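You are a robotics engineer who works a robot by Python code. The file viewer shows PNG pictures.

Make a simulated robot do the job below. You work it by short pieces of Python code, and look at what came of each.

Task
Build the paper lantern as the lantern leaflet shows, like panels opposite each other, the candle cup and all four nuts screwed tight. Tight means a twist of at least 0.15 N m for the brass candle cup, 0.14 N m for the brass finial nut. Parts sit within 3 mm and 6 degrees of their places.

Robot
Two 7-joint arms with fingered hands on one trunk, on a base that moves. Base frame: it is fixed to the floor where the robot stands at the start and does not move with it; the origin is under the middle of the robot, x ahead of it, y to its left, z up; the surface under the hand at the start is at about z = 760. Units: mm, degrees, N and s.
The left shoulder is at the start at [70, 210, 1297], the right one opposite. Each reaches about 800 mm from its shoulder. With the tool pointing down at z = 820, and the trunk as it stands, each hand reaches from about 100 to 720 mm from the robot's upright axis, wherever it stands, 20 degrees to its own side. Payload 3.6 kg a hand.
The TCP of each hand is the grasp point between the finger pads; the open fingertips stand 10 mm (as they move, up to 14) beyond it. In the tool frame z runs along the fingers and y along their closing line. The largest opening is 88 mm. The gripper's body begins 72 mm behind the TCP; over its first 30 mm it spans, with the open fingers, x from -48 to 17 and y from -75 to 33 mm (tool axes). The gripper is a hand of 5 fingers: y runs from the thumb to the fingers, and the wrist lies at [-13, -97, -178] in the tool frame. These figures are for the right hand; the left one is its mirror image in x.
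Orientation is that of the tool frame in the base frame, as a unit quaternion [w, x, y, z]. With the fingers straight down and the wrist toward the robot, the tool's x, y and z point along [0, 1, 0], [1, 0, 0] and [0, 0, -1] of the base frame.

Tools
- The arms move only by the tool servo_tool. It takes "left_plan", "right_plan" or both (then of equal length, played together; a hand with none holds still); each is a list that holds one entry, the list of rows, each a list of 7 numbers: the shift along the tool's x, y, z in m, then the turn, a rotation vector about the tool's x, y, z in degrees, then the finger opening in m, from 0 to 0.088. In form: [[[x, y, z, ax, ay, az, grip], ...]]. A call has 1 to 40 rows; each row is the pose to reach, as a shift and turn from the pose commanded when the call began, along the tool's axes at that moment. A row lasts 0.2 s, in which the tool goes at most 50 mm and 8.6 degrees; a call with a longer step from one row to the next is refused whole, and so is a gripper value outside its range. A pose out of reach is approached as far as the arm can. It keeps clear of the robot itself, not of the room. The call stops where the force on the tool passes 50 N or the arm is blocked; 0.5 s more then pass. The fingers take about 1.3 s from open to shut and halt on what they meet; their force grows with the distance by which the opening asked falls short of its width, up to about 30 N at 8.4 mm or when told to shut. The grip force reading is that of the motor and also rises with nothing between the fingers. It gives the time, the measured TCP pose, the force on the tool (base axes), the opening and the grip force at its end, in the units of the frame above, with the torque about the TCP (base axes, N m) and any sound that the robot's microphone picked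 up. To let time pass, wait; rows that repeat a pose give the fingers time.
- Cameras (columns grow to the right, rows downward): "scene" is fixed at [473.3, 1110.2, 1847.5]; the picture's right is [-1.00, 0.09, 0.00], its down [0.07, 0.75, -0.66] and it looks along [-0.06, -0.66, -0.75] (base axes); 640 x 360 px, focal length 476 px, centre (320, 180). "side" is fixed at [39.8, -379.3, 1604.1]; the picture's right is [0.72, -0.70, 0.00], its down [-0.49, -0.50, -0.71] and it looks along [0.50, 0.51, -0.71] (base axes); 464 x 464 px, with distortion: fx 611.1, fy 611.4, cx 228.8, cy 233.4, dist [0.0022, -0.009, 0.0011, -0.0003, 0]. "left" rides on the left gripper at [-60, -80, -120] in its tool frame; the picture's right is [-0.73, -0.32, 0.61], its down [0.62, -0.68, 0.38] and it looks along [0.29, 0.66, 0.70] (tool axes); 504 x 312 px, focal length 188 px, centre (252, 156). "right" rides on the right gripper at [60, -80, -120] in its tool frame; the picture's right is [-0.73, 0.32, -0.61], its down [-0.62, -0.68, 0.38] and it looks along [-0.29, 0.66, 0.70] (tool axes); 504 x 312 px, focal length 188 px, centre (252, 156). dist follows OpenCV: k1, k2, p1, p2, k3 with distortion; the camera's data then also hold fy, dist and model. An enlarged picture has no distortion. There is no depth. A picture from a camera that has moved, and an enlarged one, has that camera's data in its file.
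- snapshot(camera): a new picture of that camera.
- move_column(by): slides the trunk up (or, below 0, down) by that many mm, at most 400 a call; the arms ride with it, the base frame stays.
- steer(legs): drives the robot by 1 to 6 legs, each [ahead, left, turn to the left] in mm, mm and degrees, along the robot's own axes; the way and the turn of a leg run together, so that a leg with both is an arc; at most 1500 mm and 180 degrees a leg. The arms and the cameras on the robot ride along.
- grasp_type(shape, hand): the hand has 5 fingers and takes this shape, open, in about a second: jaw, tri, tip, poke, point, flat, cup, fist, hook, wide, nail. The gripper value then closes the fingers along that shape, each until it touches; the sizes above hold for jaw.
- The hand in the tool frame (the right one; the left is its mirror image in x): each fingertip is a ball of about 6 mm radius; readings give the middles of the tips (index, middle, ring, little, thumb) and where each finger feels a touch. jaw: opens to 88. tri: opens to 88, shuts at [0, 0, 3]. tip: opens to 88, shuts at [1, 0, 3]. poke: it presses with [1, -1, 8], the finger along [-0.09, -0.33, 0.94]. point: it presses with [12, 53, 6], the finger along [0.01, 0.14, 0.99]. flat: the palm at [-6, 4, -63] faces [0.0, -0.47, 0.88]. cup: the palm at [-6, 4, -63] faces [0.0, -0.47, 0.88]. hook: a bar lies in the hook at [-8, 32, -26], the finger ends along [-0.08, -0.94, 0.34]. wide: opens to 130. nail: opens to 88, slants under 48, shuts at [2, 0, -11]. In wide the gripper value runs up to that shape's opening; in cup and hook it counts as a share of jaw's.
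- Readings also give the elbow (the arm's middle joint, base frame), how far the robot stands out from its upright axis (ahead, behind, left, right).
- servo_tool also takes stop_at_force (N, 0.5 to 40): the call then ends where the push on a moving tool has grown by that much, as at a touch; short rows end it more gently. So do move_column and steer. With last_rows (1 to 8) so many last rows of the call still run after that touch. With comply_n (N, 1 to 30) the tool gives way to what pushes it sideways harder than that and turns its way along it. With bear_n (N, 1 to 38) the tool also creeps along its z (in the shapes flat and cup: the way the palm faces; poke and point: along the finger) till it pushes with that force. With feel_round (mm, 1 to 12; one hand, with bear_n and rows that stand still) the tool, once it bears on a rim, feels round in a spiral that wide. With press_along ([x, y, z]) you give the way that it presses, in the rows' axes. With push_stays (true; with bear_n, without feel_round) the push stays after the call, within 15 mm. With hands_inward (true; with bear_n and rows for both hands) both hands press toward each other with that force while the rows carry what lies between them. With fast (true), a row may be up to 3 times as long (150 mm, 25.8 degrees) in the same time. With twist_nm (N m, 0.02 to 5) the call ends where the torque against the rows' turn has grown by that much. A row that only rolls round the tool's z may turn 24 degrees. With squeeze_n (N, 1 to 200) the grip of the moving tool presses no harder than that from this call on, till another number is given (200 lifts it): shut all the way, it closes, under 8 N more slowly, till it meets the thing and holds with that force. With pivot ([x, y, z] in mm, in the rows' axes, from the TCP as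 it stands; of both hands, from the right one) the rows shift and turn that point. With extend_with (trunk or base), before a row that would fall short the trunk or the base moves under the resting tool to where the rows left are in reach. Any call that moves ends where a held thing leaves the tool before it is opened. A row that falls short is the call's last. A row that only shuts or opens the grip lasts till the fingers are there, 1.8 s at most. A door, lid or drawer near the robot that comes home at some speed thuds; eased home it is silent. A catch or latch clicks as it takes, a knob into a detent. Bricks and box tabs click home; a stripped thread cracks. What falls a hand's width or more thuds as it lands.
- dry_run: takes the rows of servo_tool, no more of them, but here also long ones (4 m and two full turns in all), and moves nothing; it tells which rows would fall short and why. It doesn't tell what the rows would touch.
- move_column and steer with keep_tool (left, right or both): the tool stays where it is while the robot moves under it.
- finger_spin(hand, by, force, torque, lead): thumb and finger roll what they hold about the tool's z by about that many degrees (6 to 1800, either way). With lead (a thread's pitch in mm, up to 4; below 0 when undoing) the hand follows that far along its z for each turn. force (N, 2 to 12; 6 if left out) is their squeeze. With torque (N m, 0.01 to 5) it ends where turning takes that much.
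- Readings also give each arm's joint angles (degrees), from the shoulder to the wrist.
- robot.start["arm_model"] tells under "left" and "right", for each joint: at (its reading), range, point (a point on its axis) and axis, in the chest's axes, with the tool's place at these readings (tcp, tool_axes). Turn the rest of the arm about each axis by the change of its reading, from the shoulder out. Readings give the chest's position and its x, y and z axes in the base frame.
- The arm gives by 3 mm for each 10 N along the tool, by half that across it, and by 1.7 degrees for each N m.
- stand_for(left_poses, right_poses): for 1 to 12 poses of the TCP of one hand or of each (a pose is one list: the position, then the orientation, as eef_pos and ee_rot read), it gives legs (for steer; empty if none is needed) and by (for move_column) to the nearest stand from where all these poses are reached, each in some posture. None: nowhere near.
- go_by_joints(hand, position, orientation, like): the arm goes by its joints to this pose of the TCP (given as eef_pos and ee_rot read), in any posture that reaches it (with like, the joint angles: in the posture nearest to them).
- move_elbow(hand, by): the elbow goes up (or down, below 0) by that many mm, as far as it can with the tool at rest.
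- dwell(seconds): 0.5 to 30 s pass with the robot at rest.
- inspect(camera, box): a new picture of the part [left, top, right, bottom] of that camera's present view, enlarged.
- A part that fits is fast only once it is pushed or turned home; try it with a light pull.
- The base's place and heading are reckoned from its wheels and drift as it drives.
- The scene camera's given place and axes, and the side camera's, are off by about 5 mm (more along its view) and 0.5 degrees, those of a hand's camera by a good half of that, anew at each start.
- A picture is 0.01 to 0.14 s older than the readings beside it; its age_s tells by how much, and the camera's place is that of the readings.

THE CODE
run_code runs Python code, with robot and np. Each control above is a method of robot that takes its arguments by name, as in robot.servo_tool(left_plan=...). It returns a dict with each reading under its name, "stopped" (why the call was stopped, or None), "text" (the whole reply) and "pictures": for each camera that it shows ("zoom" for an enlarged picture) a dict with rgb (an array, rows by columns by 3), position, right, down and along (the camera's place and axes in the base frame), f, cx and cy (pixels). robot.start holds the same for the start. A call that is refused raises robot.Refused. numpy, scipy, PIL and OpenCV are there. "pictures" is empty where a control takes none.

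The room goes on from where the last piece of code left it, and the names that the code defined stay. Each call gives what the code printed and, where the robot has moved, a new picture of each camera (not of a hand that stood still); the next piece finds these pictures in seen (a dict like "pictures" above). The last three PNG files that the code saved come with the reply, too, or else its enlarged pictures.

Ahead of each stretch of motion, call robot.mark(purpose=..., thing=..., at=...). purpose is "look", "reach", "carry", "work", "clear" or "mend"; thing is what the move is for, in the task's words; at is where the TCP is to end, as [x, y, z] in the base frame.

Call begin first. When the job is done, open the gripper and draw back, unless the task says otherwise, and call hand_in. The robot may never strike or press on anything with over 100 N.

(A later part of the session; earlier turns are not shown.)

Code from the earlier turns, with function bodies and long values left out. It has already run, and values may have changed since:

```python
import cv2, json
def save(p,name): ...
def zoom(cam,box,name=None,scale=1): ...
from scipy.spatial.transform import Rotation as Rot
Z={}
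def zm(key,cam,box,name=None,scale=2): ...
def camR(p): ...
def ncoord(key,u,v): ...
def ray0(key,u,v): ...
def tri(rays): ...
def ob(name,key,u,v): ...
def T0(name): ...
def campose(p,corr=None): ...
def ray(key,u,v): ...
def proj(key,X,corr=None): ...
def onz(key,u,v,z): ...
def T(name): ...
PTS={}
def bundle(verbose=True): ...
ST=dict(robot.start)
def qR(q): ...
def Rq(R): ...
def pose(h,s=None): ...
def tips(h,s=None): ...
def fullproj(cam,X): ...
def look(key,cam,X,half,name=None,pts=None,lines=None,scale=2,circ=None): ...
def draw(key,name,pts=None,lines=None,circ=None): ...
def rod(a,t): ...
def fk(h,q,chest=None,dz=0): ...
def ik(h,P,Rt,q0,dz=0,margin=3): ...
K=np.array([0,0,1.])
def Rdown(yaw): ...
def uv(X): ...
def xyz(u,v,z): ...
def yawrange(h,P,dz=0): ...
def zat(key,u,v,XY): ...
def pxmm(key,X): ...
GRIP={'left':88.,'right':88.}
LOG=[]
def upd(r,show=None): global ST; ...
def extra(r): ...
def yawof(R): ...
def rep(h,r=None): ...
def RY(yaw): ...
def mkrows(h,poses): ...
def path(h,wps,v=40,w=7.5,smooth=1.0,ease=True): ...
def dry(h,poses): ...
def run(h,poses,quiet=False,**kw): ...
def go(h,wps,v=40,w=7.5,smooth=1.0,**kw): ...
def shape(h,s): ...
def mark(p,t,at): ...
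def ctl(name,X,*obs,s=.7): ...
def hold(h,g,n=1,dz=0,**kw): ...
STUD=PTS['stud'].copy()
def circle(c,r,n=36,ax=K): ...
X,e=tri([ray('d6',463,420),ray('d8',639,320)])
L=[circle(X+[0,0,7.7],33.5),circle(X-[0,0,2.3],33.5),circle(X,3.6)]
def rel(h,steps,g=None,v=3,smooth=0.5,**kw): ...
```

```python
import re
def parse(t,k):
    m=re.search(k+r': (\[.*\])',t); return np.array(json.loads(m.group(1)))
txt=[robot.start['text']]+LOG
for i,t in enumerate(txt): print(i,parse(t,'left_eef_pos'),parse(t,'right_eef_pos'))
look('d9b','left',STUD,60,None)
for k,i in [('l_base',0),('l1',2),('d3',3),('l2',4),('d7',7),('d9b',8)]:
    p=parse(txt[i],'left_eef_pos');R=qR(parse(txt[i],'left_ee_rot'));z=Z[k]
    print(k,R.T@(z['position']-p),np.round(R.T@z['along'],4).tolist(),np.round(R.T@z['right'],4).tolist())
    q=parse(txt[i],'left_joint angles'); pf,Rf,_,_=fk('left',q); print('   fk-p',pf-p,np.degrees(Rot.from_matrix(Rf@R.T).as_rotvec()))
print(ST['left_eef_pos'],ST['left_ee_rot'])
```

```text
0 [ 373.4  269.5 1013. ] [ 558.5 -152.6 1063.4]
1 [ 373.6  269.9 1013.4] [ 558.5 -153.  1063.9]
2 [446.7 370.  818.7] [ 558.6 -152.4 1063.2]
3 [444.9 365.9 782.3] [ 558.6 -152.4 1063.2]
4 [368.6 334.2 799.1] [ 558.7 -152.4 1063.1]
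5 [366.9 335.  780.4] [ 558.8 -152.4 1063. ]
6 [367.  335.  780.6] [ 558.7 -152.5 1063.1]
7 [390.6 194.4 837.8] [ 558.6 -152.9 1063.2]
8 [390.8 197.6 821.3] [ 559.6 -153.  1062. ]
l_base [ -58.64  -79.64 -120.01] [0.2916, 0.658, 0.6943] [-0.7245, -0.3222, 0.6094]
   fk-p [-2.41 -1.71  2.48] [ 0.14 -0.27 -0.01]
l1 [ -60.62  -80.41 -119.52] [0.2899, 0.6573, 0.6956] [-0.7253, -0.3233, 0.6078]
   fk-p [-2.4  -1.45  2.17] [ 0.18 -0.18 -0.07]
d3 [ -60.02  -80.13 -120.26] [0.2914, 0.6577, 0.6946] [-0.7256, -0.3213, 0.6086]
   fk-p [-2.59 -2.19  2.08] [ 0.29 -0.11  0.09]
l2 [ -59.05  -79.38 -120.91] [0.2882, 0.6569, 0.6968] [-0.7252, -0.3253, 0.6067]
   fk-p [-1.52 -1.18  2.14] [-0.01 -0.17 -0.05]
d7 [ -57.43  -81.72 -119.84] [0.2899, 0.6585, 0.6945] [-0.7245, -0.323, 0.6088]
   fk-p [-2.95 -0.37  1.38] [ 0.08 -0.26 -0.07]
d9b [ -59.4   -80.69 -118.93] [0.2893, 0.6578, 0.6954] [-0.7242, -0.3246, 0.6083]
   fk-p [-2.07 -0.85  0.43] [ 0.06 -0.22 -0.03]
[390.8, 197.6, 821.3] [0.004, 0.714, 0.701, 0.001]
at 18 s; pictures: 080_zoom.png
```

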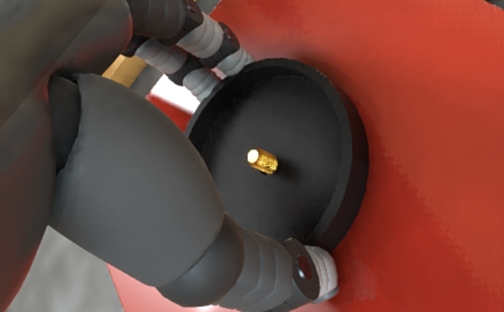

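```python
# filtered estimate of the commanded pose
class KF:
    def __init__(s,h):
        s.h=h; s.p,s.R=pose(h); s.P=np.diag([.8**2]*3+[np.radians(.25)**2]*3)
    def step(s,row):
        d=s.R@(np.array(row[:3])*1000); s.p=s.p+d; s.R=s.R@Rot.from_rotvec(np.radians(row[3:6])).as_matrix()
        F=np.eye(6);F[:3,3:]=-np.array([[0,-d[2],d[1]],[d[2],0,-d[0]],[-d[1],d[0],0]])
        L=np.linalg.norm(d)
        s.P=F@s.P@F.T+np.diag([(.05+.0012*L)**2]*3+[np.radians(.01+.0003*L)**2]*3)
    def loosen(s,mm=3,deg=0.3): s.P=s.P+np.diag([mm**2]*3+[np.radians(deg)**2]*3)
    def meas(s):
        p,R=pose(s.h); f=np.array(ST[s.h+'_wrist_force'],float); fn=np.linalg.norm(f); sg=.7
        if fn>2.5:
            fz=R[:,2]*(R[:,2]@f); p=p-.3*fz-.15*(f-fz); sg=.7+.08*fn
        e=np.r_[p-s.p,Rot.from_matrix(R@s.R.T).as_rotvec()]
        if np.linalg.norm(e[:3])>3.5 or np.degrees(np.linalg.norm(e[3:]))>1.3: print('   (pose differs from commanded)',uv(e[:3]),np.degrees(uv(e[3:]))); s.loosen(np.linalg.norm(e[:3]),np.degrees(np.linalg.norm(e[3:])))
        N=np.diag([sg**2]*3+[np.radians(.22)**2]*3); G=s.P@np.linalg.inv(s.P+N); x=G@e
        s.p=s.p+x[:3]; s.R=Rot.from_rotvec(x[3:]).as_matrix()@s.R; s.P=(np.eye(6)-G)@s.P
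KFS={h:KF(h) for h in('left','right')}
KFS['left'].p=xyz(426.4,96.7,820.3); KFS['right'].p=np.array([558.7,-152.6,1063.1]);KFS['right'].R=Rdown(-0.1)
def cpose(h): return KFS[h].p.copy(),KFS[h].R.copy()
def mkrows(h,poses):
    p0,R0=cpose(h)
    return [[*map(float,R0.T@(p-p0)/1000),*map(float,np.degrees(Rot.from_matrix(R0.T@R).as_rotvec())),float(np.clip(g,0,88)/1000)] for p,R,g in poses]
def after(h,rows,r,kw):
    k=KFS[h]; row=rows[-1]
    if r['stopped']:
        m=re.search(r'row (\d+)',r['stopped'])
        if m: row=rows[min(len(rows),int(m.group(1)))-1]
        k.step(row); k.loosen(4,.3 if np.linalg.norm(row[3:6])<1 else 5)
    else: k.step(row)
    if any(a in kw for a in('bear_n','comply_n','feel_round')): k.loosen(5,.3)
    k.meas()
def run(h,poses,quiet=False,**kw):
    rows=mkrows(h,poses); r=robot.servo_tool(**{h+'_plan':[rows]},**kw); upd(r); GRIP[h]=poses[-1][2]; after(h,rows,r,kw)
    if not quiet: rep(h,r)
    return r
def rep(h,r=None):
    p,R=pose(h); c,C=cpose(h)
    print(f"{h} t={ST['time_s']} uvz={uv(p)} cmd={uv(c)} yaw={yawof(C):.1f} zax={np.degrees(uv(C[:,2])[:2])} w={ST[h+'_width']} gf={ST[h+'_gripper_force']} F={uv(np.array(ST[h+'_wrist_force'],float))} M={np.round(uv(np.array(ST[h+'_moment'],float)),3).tolist()} q={ST[h+'_joint angles']} chz={ST['chest position'][2]}")
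    if r is not None:
        print('   ',extra(r),'|',[l for l in r['text'].split('\n') if l.startswith(h+'_touch')])
from scipy.spatial.transform import Slerp
def path(h,wps,v=40,w=7.5,smooth=1.0,start=None):
    p,R,g=start or (*cpose(h),GRIP[h]); P=[p];Rs=[R];G=[g];Tt=[0]
    for wp in wps:
        p2=P[-1] if wp[0] is None else np.array(wp[0],float);R2=Rs[-1] if wp[1] is None else wp[1];g2=G[-1] if wp[2] is None else wp[2]
        vv=wp[3] if len(wp)>3 else v
        a=np.degrees(Rot.from_matrix(Rs[-1].T@R2).magnitude())
        Tt.append(Tt[-1]+max(np.linalg.norm(p2-P[-1])/vv,a/w,abs(g2-G[-1])/13,wp[4] if len(wp)>4 else 1e-3));P.append(p2);Rs.append(R2);G.append(g2)
    sl=Slerp(Tt,Rot.from_matrix(np.array(Rs)));P=np.array(P)
    n=max(1,int(np.ceil(Tt[-1]+2*smooth))); out=[]
    for i in range(1,n+1):
        t=-smooth+(Tt[-1]+2*smooth)*i/n
        ts=np.clip(t+np.linspace(-smooth,smooth,9),0,Tt[-1])
        out.append((np.array([np.interp(ts,Tt,P[:,k]).mean() for k in range(3)]),sl(ts).mean().as_matrix(),float(np.interp(ts,Tt,G).mean())))
    return out
def runall(h,ps,**kw):
    while len(ps)>40:
        r=run(h,ps[:40],**kw); ps=ps[40:]
        if r['stopped']: return r
    return run(h,ps,**kw)
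def go(h,wps,v=40,w=7.5,smooth=1.0,**kw): return runall(h,path(h,wps,v,w,smooth),**kw)
def rel(h,steps,g=None,v=3,smooth=0.5,**kw):
    p,R=cpose(h)
    return go(h,[(p+xyz(*s[:3]),None,g,*(s[3:4] or (v,))) for s in steps],smooth=smooth,**kw)
def hold(h,g,n=1,dz=0,**kw):
    p,R=cpose(h); r=run(h,[(p+[0,0,dz],R,g)]*n,**kw); print('    tips',ST[h+'_fingertips'][0],ST[h+'_fingertips'][1],ST[h+'_fingertips'][4]); return r
def release(h,g,wps,**kw):
    "open in one row, then the path, in one call"
    p,R=cpose(h); return [(p,R,g)]+path(h,wps,start=(p,R,g),**kw)
def tips(h,s=None):
    p,R=cpose(h); return p+np.array(ST[h+'_fingertips'])@R.T
# hand-camera pictures take the filtered pose
MOUNT={'left':(np.array([-59.5,-80.2,-119.9]),np.array([[-0.7249,-0.3233,0.6083],[0.6247,-0.6807,0.3825],[0.2900,0.6577,0.6952]]))}
MOUNT['right']=(np.array([60,-80,-120.]),np.array([[-0.7249,0.3233,-0.6083],[-0.6247,-0.6807,0.3825],[-0.2900,0.6577,0.6952]]))
_zm=zm
def fixcam(p,cam):
    if cam in MOUNT:
        c,C=cpose(cam); t,M=MOUNT[cam]; p['raw']=(p['position'],camR(p))
        p['position']=0.7*(c+C@t)+0.3*np.array(p['position']); W=0.5*(M@C.T)+0.5*camR(p); p['right'],p['down'],p['along']=W
def zm(key,cam,box,name=None,scale=2):
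    p=_zm(key,cam,box,name,scale); fixcam(p,cam); return p
CUP=PTS['cup'].copy(); print(uv(CUP))
p,R=cpose('left')
ps=release('left',76,[(p+[0,0,40],None,76,20),(xyz(455,20,925),RY(-25),76),(np.r_[CUP[:2],925],RY(-35),60)])
dry('left',ps+path('left',[(np.r_[CUP[:2],800],None,40)],start=ps[-1]))
```

```text
[ 544.93 -187.63  806.12]
dry 20 : every row is in reach | left fingertips at the last pose, as now bent (base frame): [[605.0, -71.0, 795.0], [611.0, -57.0, 795.0], [576.0, -29.0, 853.0], [579.0, -20.0, 857.0], [539.0, -38.0, 795.0]]
at 18 s; pictures: scene, side
```

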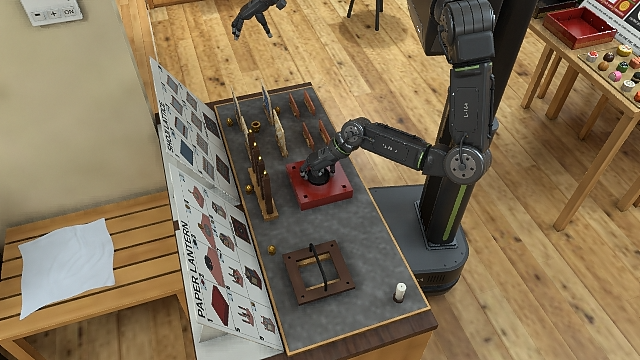

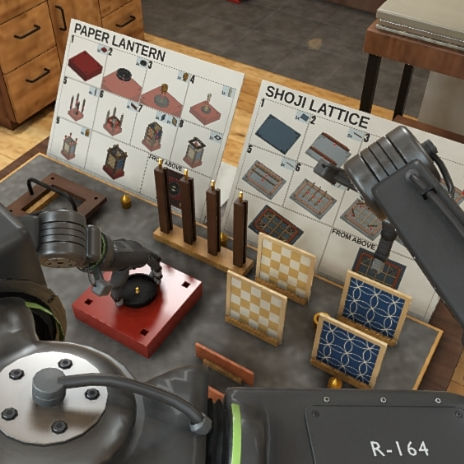

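```python
def shape(h,s):
    r=upd(robot.grasp_type(shape=s,hand=h)); GRIP[h]=88.; KFS[h].meas(); print(h,s,ST[h+'_width'],ST[h+'_fingertips']); return r
p,R=cpose('left')
mark('clear','drip dish',p+[0,0,45])
runall('left',release('left',76,[(p+[0,0,45],None,76,20)]))
mark('reach','brass candle cup',CUP-[0,0,5])
shape('left','tip')
go('left',[(xyz(450,20,920),RY(-25),76),(np.r_[CUP[:2],915],RY(-35),42)])
print(ST['left_fingertips'])
look('e1','left',CUP,70,'a.png',pts=[CUP]+[PTS[n] for n in ['B1L','B2L','Y1R','Y2R']])
look('e2','scene',CUP+[0,0,70],45,'b.png',pts=[CUP],circ=[(t,6) for t in tips('left')])
look('e3','side',STUD,30,'c.png',pts=[STUD])
```

```text
left t=20.4 uvz=[425.01  98.07 864.6 ] cmd=[425.6   97.49 864.9 ] yaw=-15.0 zax=[ 0.36 -0.36] w=76.0 gf=0.1 F=[0.44 0.1  0.1 ] M=[-0.017, -0.027, 0.03] q=[-8.5, 39.3, -28.4, 123.3, 3.4, -65.3, 44.8] chz=1296.9
    left joints allow a turn about the tool's z of: [260.0, -40.0] | []
left tip 87.4 [[-0.5, 49.1, 1.6], [7.8, -2.7, -35.6], [20.5, -5.3, -46.8], [30.1, -6.3, -51.9], [0.2, -48.7, 1.2]]
left t=24.9 uvz=[ 543.83 -188.15  912.7 ] cmd=[ 544.27 -188.07  913.39] yaw=-35.1 zax=[-0.12  0.22] w=42.3 gf=0.0 F=[-0.02 -0.1   0.7 ] M=[0.029, -0.007, 0.0] q=[41.0, 3.9, -53.7, 74.9, 15.9, -65.9, 31.3] chz=1297.4
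    left joints allow a turn about the tool's z of: [80.0, -30.0] | []
[[-0.2, 26.5, 2.6], [7.6, -3.3, -40.6], [21.0, -6.1, -45.6], [30.8, -7.7, -51.9], [0.3, -26.9, 3.5]]
at 25 s; pictures: scene, left, side, a.png, b.png, c.png
```

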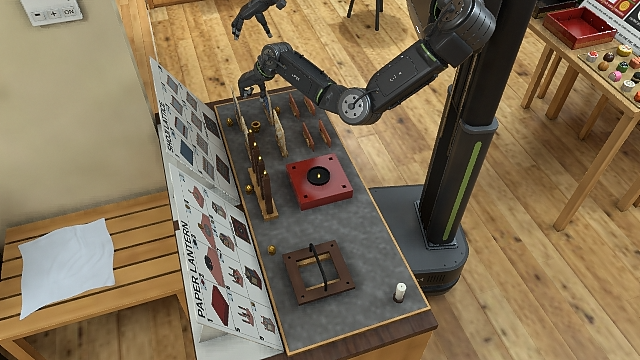

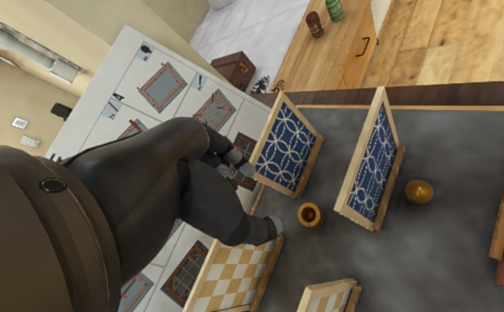

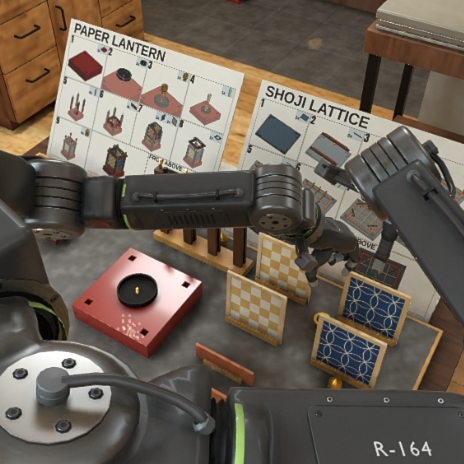

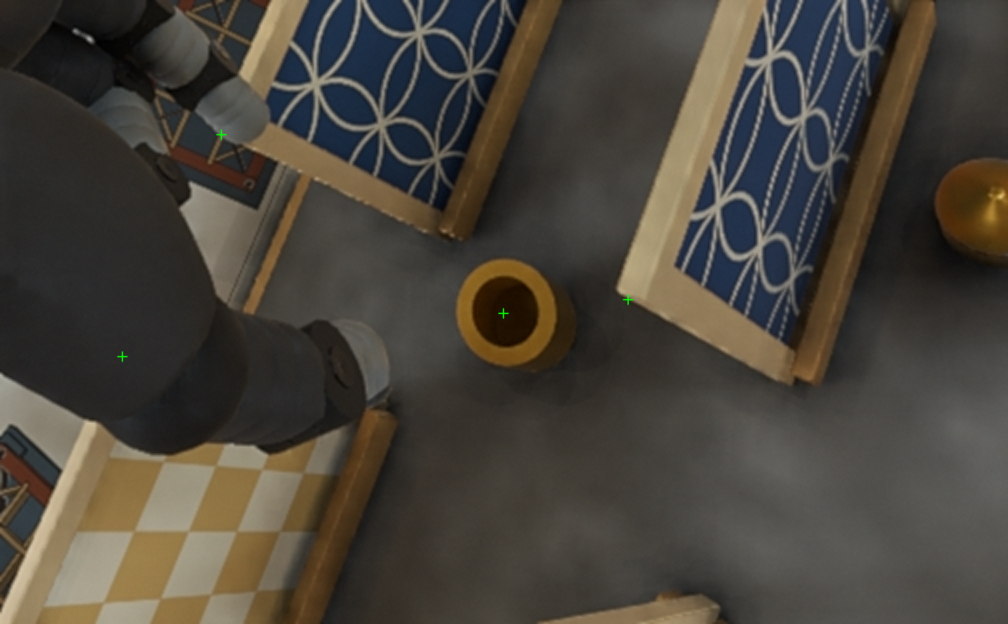

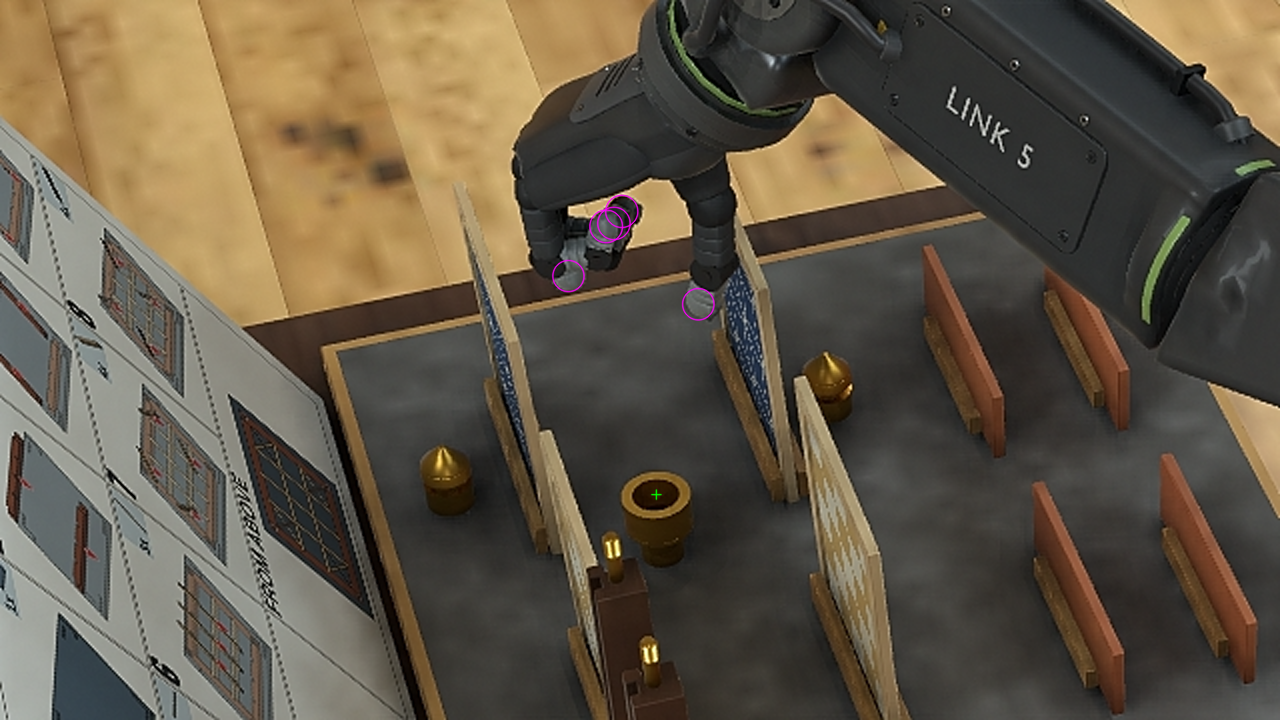

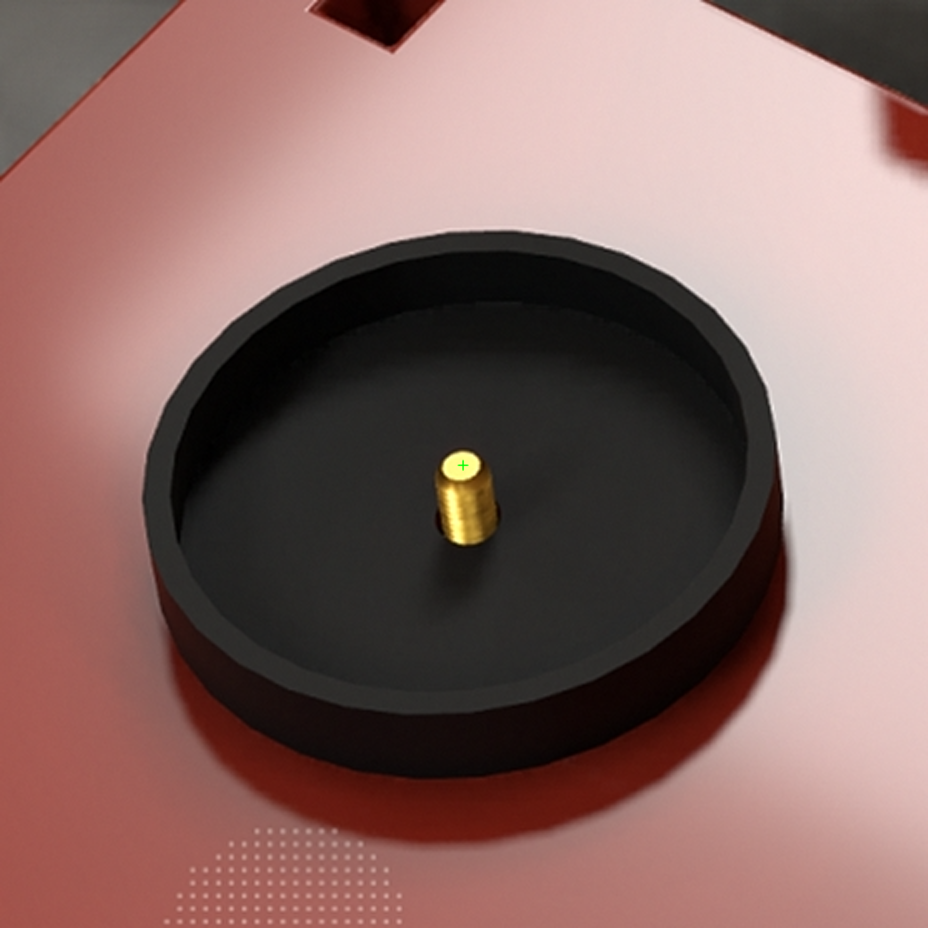

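```python
ob('cup','e1',506,312);bundle(False);CUP=PTS['cup'].copy();print(uv(CUP))
go('left',[(np.r_[CUP[:2],820],RY(-35),42,20)])
look('e1b','left',CUP,100,'a.png',pts=[CUP]+[PTS[n] for n in ['B1L','B2L','Y1R','Y2R']])
look('e2','scene',CUP+[0,0,50],35,'b.png',pts=[CUP]+[PTS[n] for n in ['B1L','B2L','Y1R','Y2R']],circ=[(t,6) for t in tips('left')])
look('e3','side',CUP+[0,0,70],70,'c.png',pts=[PTS[n] for n in ['B1L','B2L','Y1R','Y2R']])
```

```text
[ 544.68 -188.06  805.71]
left t=26.7 uvz=[ 547.78 -188.    820.  ] cmd=[ 545.89 -187.9   819.94] yaw=-35.0 zax=[0.09 0.1 ] w=42.3 gf=0.0 F=[-0.37  0.61 -0.6 ] M=[0.0, -0.041, 0.01] q=[38.0, -0.6, -55.1, 56.3, 12.1, -48.8, 30.6] chz=1297.4
    left joints allow a turn about the tool's z of: [50.0, -40.0] | []
at 27 s; pictures: scene, left, side, a.png, b.png, c.png
```

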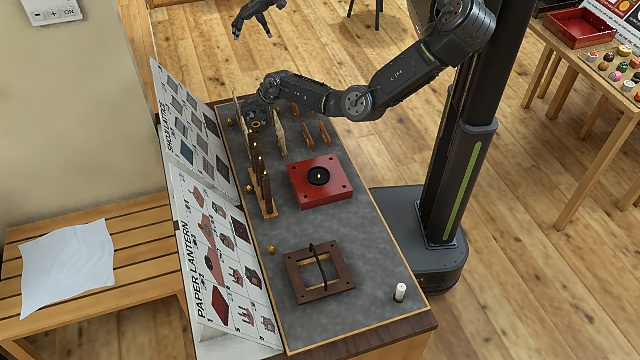

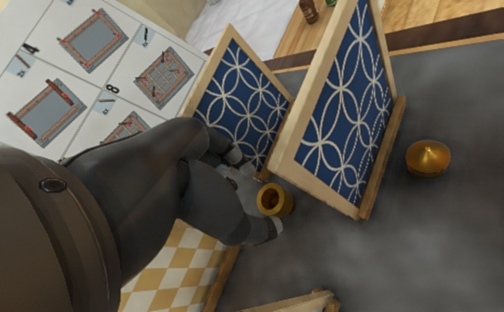

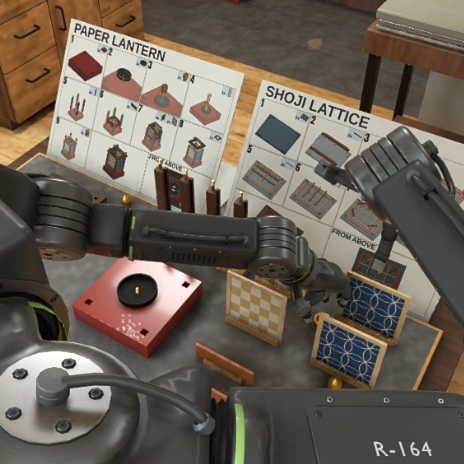

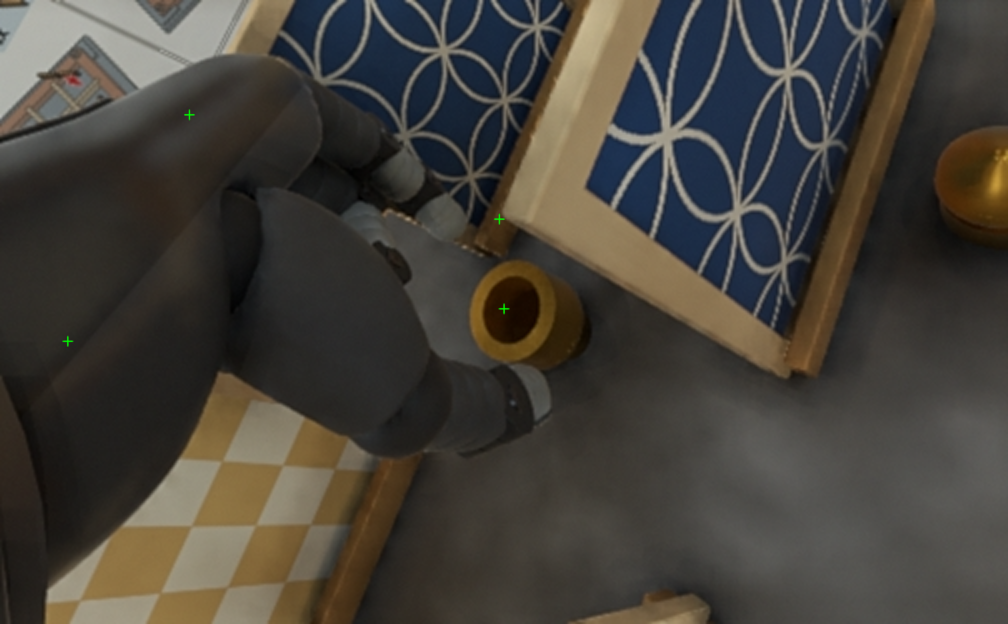

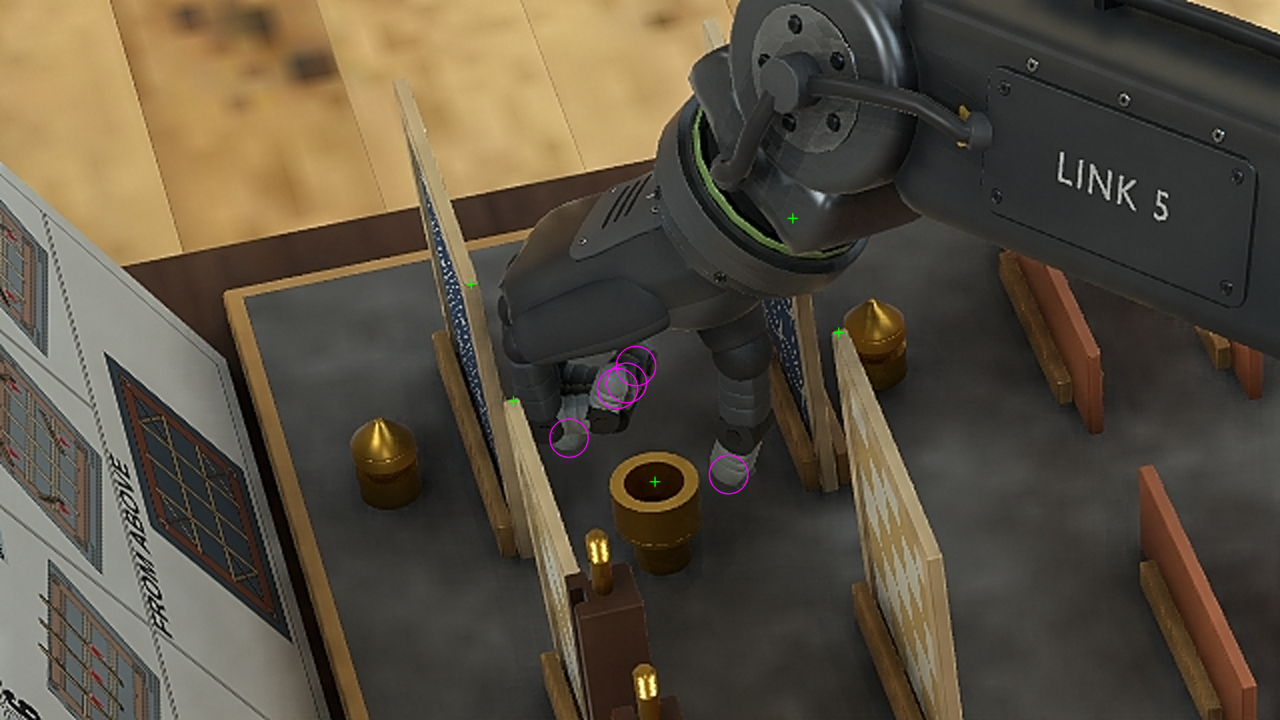

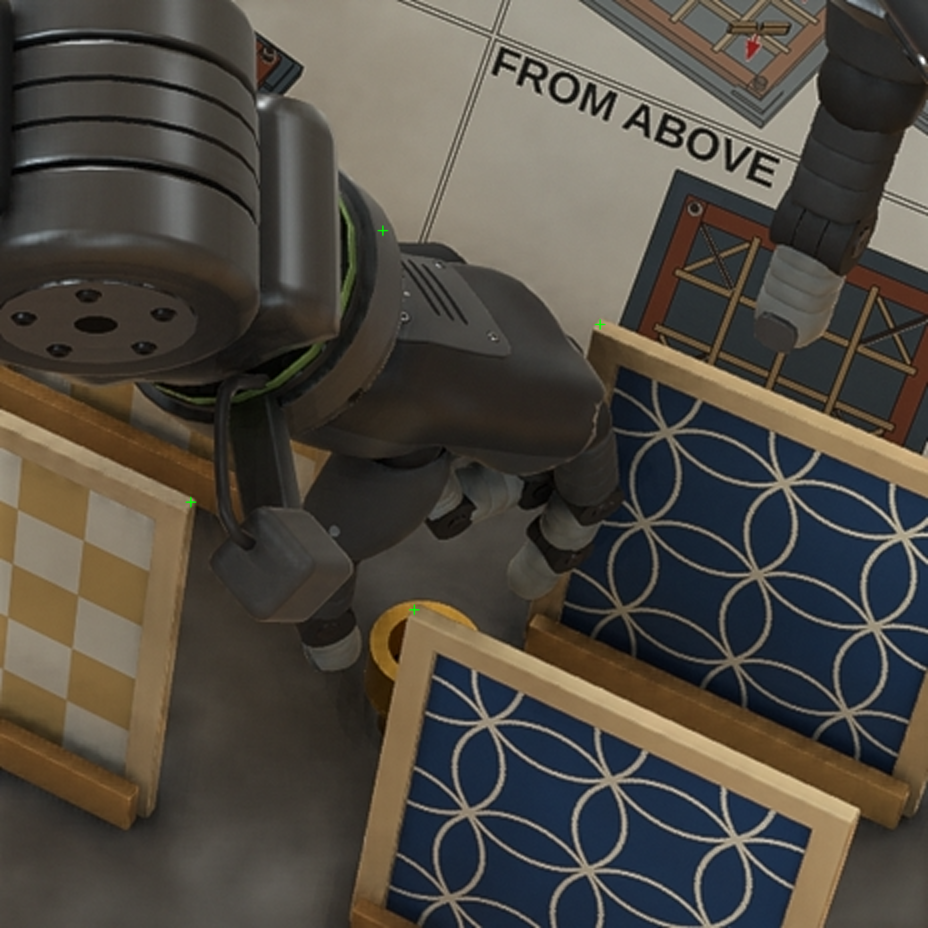

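```python
a,e=tri([ray('e3',332,644),ray('e2',729,470)]);b,e2=tri([ray('e3',535,572),ray('e2',570,434)]);print(uv(a),e,uv(b),e2,uv((a+b)/2))
print(uv(tips('left')[4]),uv(tips('left')[0]))
c,e=tri([ray('e3',424,643),ray('e2',654,481)]);print(uv(c),e,uv(onz('e1b',513,311,805.7)))
```

```text
[ 523.62 -170.74  819.15] [0.51, 0.51] [ 567.61 -202.77  819.98] [0.67, 0.67] [ 545.61 -186.76  819.57]
[ 524.04 -172.22  816.43] [ 567.49 -203.26  817.35]
[ 544.75 -186.54  806.96] [0.57, 0.57] [ 541.67 -188.57  805.7 ]
at 27 s; pictures: none, as the robot has not moved
```

```python
p,R=cpose('left')
ps=path('left',[(p+xyz(-1.3,-0.2,-19),None,42,8)],smooth=0.7); ps.append((ps[-1][0],ps[-1][1],0))
run('left',ps,squeeze_n=8);print(ST['left_fingertips'])
look('e1b','left',CUP,50,'a.png',pts=[CUP])
look('e2','scene',CUP+[0,0,0],20,'b.png',pts=[CUP],circ=[(t,6) for t in tips('left')])
```

```text
left t=29.2 uvz=[ 543.68 -188.32  801.3 ] cmd=[ 544.3  -188.14  801.01] yaw=-35.1 zax=[0.08 0.15] w=22.6 gf=6.7 F=[-0.39 -0.32 -0.9 ] M=[-0.017, 0.015, 0.0] q=[38.6, -1.4, -57.9, 51.4, 12.4, -44.4, 32.6] chz=1296.9
    left joints allow a turn about the tool's z of: [30.0, -30.0] | ['left_touch: [[1.0, 12.8, 3.3], -, -, -, [0.4, -15.3, 2.6]]']
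[[-0.9, 16.1, 2.9], [6.8, -2.8, -41.9], [21.0, -5.6, -49.2], [29.7, -6.7, -54.0], [0.0, -19.0, 3.1]]
at 29 s; pictures: scene, left, side, a.png, b.png
```

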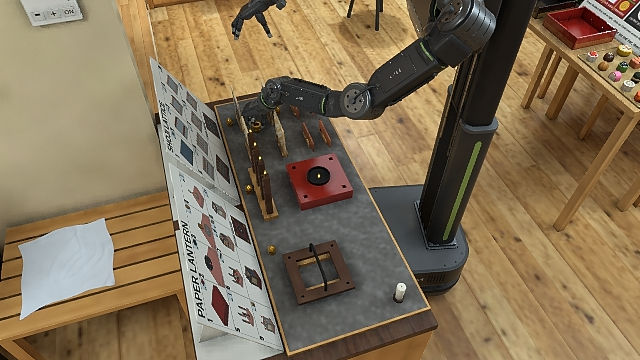

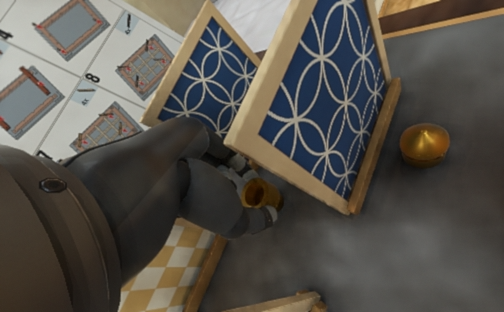

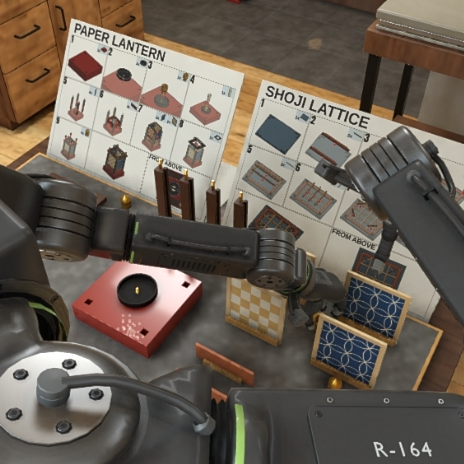

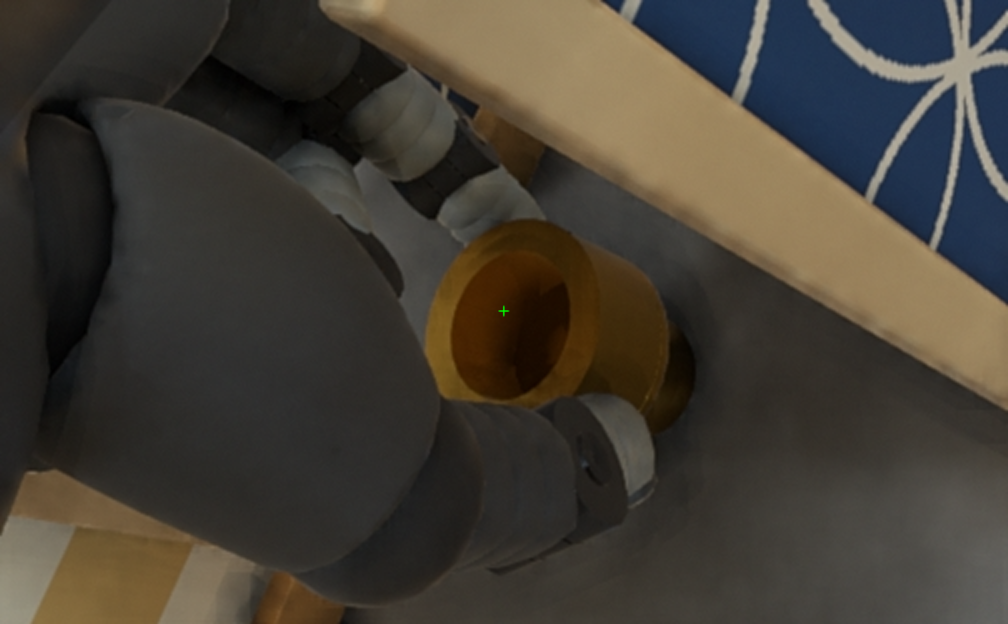

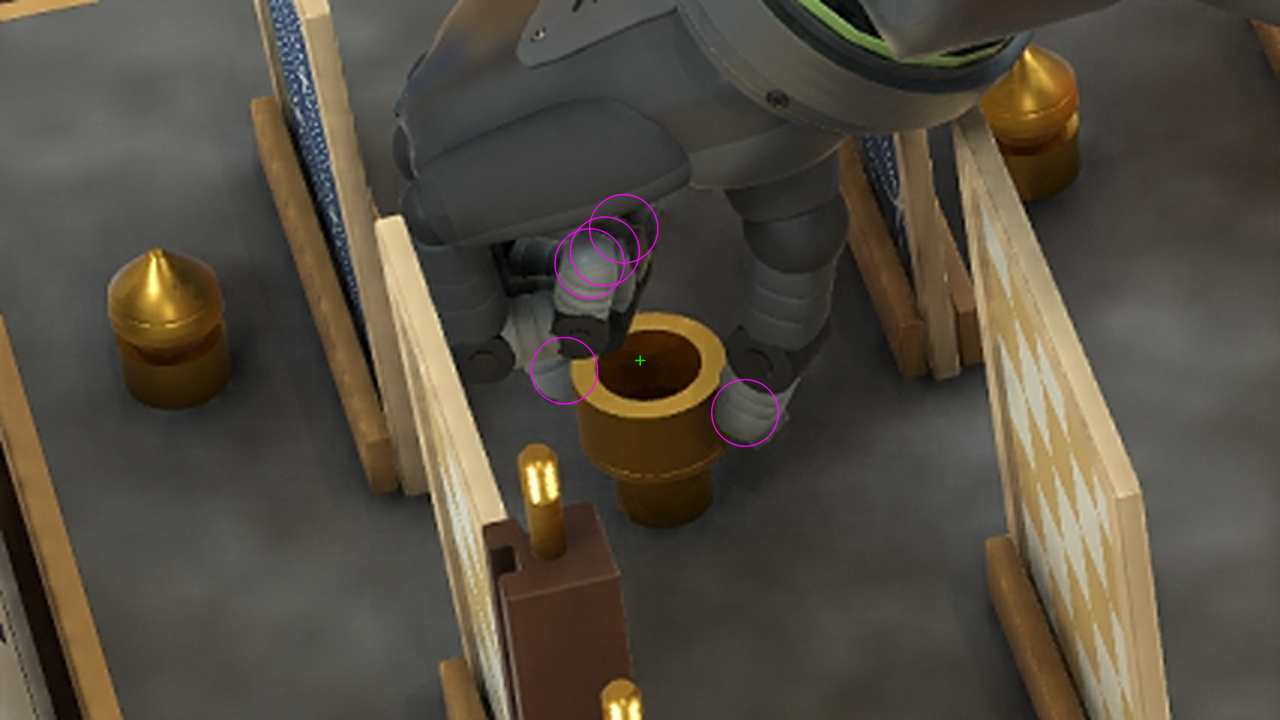

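```python
p,R=cpose('left'); Rt=RY(-20); off=np.array([0.3,-1.3,27.5])
tg=STUD+[0,0,6]-Rt@off
mark('carry','brass candle cup',tg-[0,0,8])
ps=path('left',[(p+[0,0,132],None,0,25),(xyz(450,20,925),RY(-25),0),(tg+[0,0,15],Rt,0),(tg,None,0,10)]);dry('left',ps)
runall('left',ps)
p,R=cpose('left'); b=p+R@off
L=[circle(b,8.6),circle(b+[0,0,33],14.1),circle(b+[0,0,14.5],14.1)]
look('f1','side',STUD+[0,0,15],25,'a.png',pts=[STUD],lines=L);look('f2','scene',STUD+[0,0,15],15,'b.png',pts=[STUD],lines=L);look('f3','left',STUD+[0,0,15],45,'c.png',pts=[STUD],lines=L)
```

```text
dry 17 : every row is in reach | left fingertips at the last pose, as now bent (base frame): [[408.0, 194.0, 853.0], [389.0, 204.0, 898.0], [388.0, 218.0, 905.0], [388.0, 227.0, 910.0], [373.0, 198.0, 853.0]]
left t=33.6 uvz=[427.38  98.1  857.6 ] cmd=[427.7   96.9  857.33] yaw=-20.0 zax=[-0.02 -0.11] w=20.8 gf=8.2 F=[-0.82 -0.   -1.  ] M=[-0.019, 0.005, 0.03] q=[7.4, 53.1, -49.8, 121.0, 6.6, -59.2, 59.4] chz=1296.9
    left joints allow a turn about the tool's z of: [250.0, -30.0] | ['left_touch: [[0.9, 12.2, 2.7], -, -, -, [1.6, -14.1, 2.8]]']
at 34 s; pictures: scene, left, side, a.png, b.png, c.png
```

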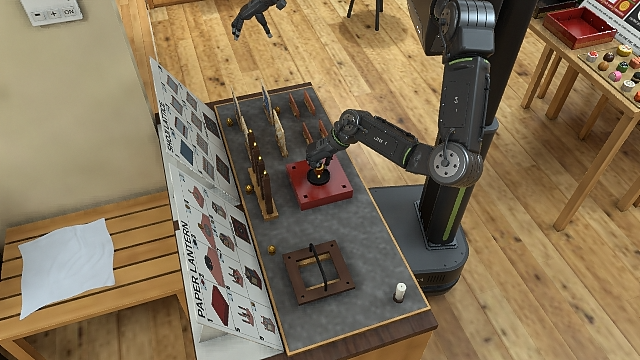

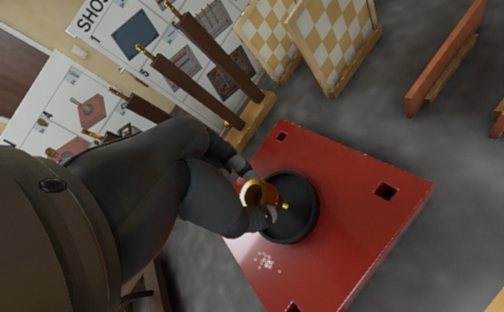

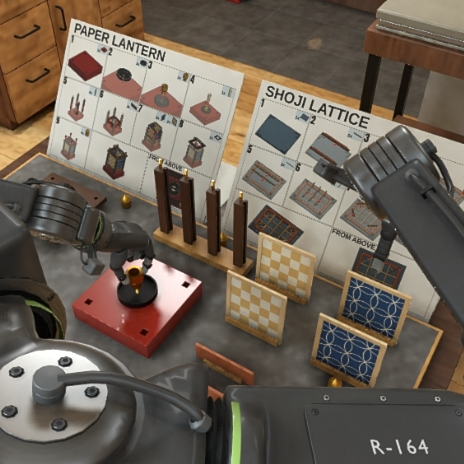

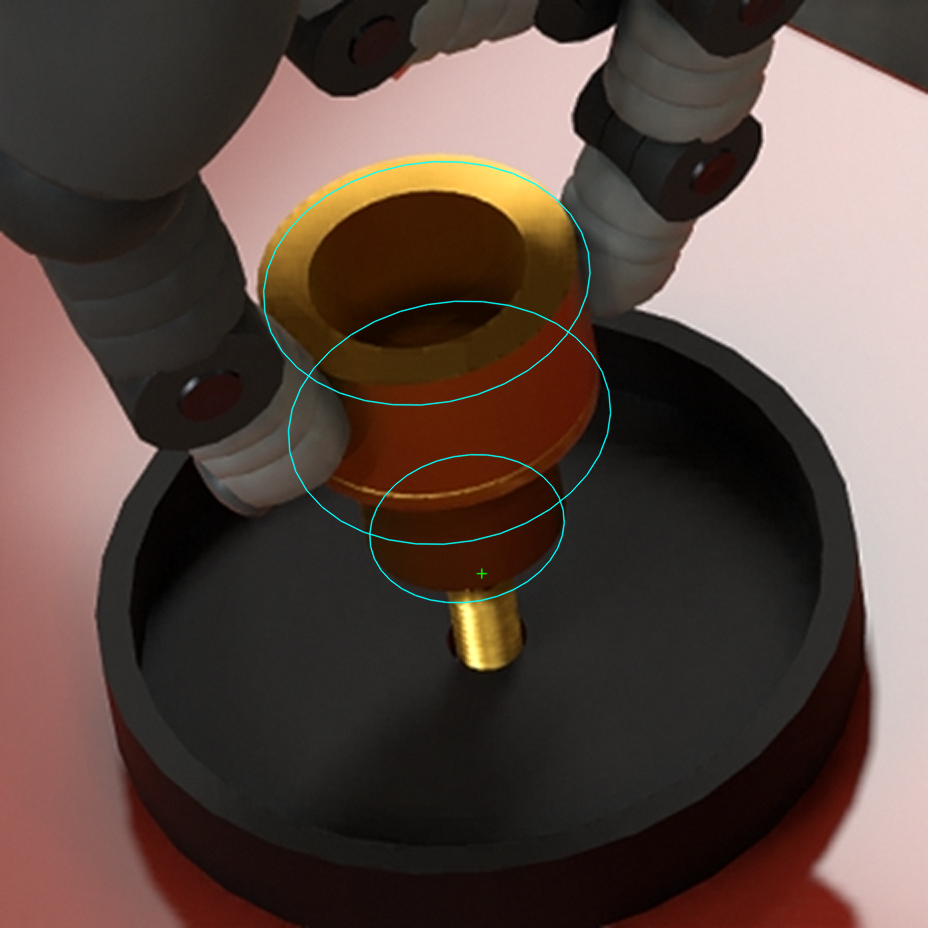

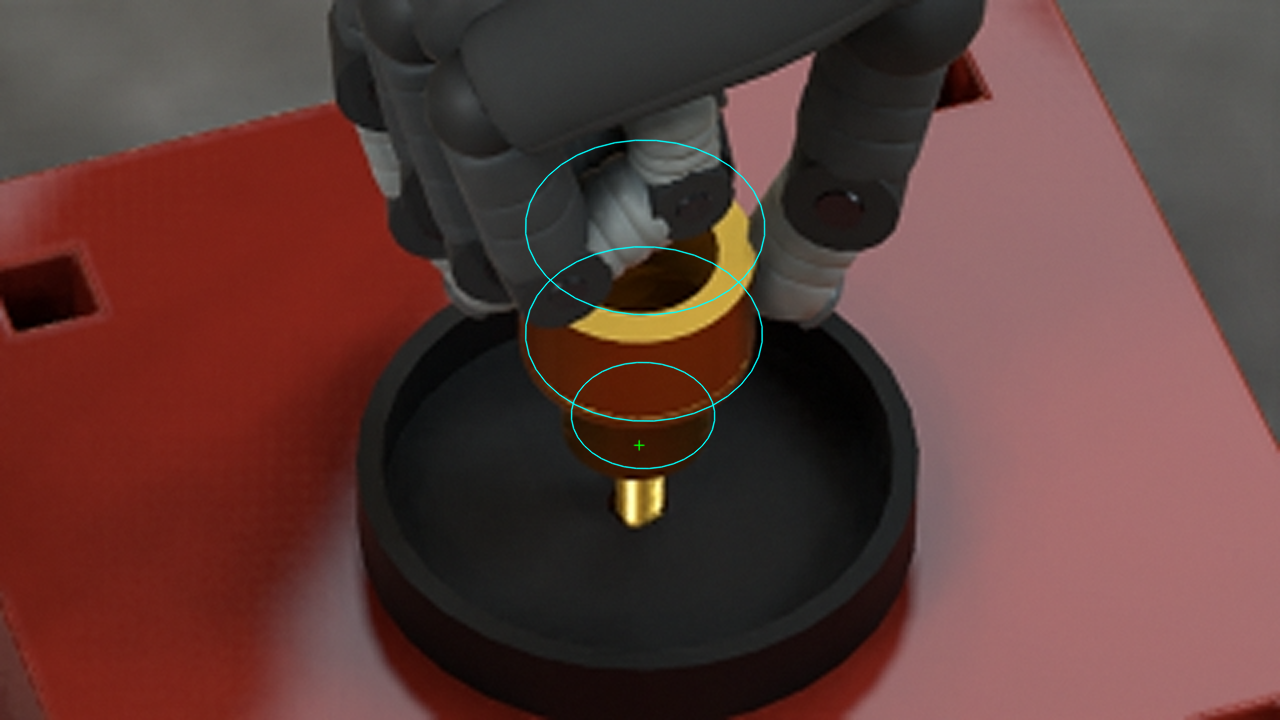

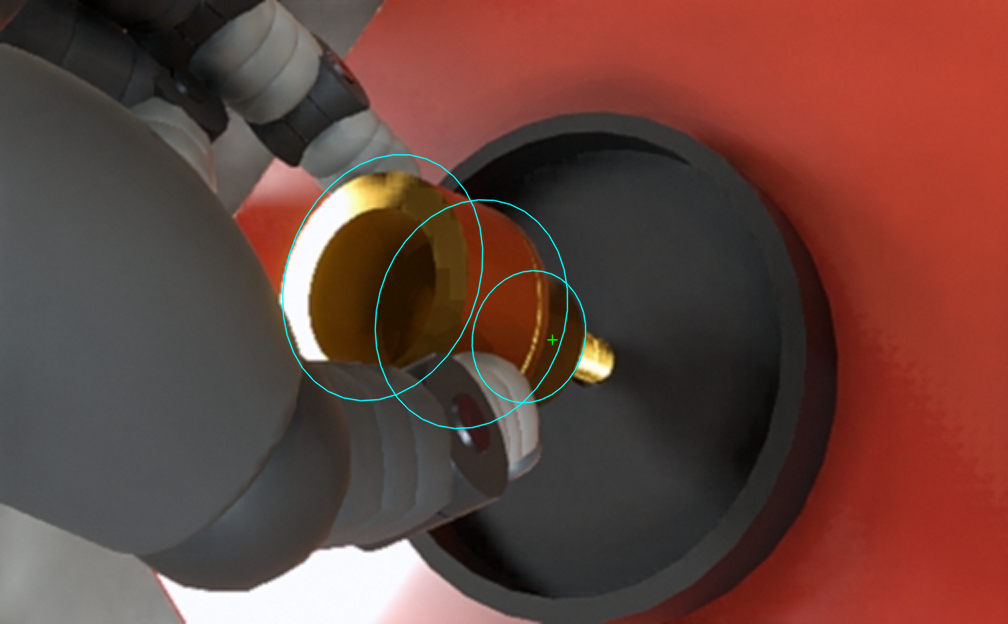

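```python
t,e=tri([ray('f1',417,269),ray('f2',637,255)]);b,e2=tri([ray('f1',463,517),ray('f2',636,423)]);print(uv(t),e,uv(b),e2,uv(STUD))
m,e3=tri([ray('f1',441,382),ray('f2',636,334)]);print(uv(m),e3)
ax=(t-b)/np.linalg.norm(t-b);print(np.degrees(uv(ax)[:2]),np.linalg.norm(t-b))
L=[circle(b,8.6,ax=ax),circle(t,13.8,ax=ax),circle(m,13.8,ax=ax)]
draw('f1','a.png',lines=L);draw('f2','b.png',lines=L)
```

```text
[428.4  100.23 861.27] [0.08, 0.08] [427.62  98.62 829.82] [0.2, 0.2] [426.78  96.88 823.8 ]
[428.25  99.52 846.8 ] [0.0, 0.0]
[1.42 2.94] 31.499828424742134
at 34 s; pictures: a.png, b.png
```

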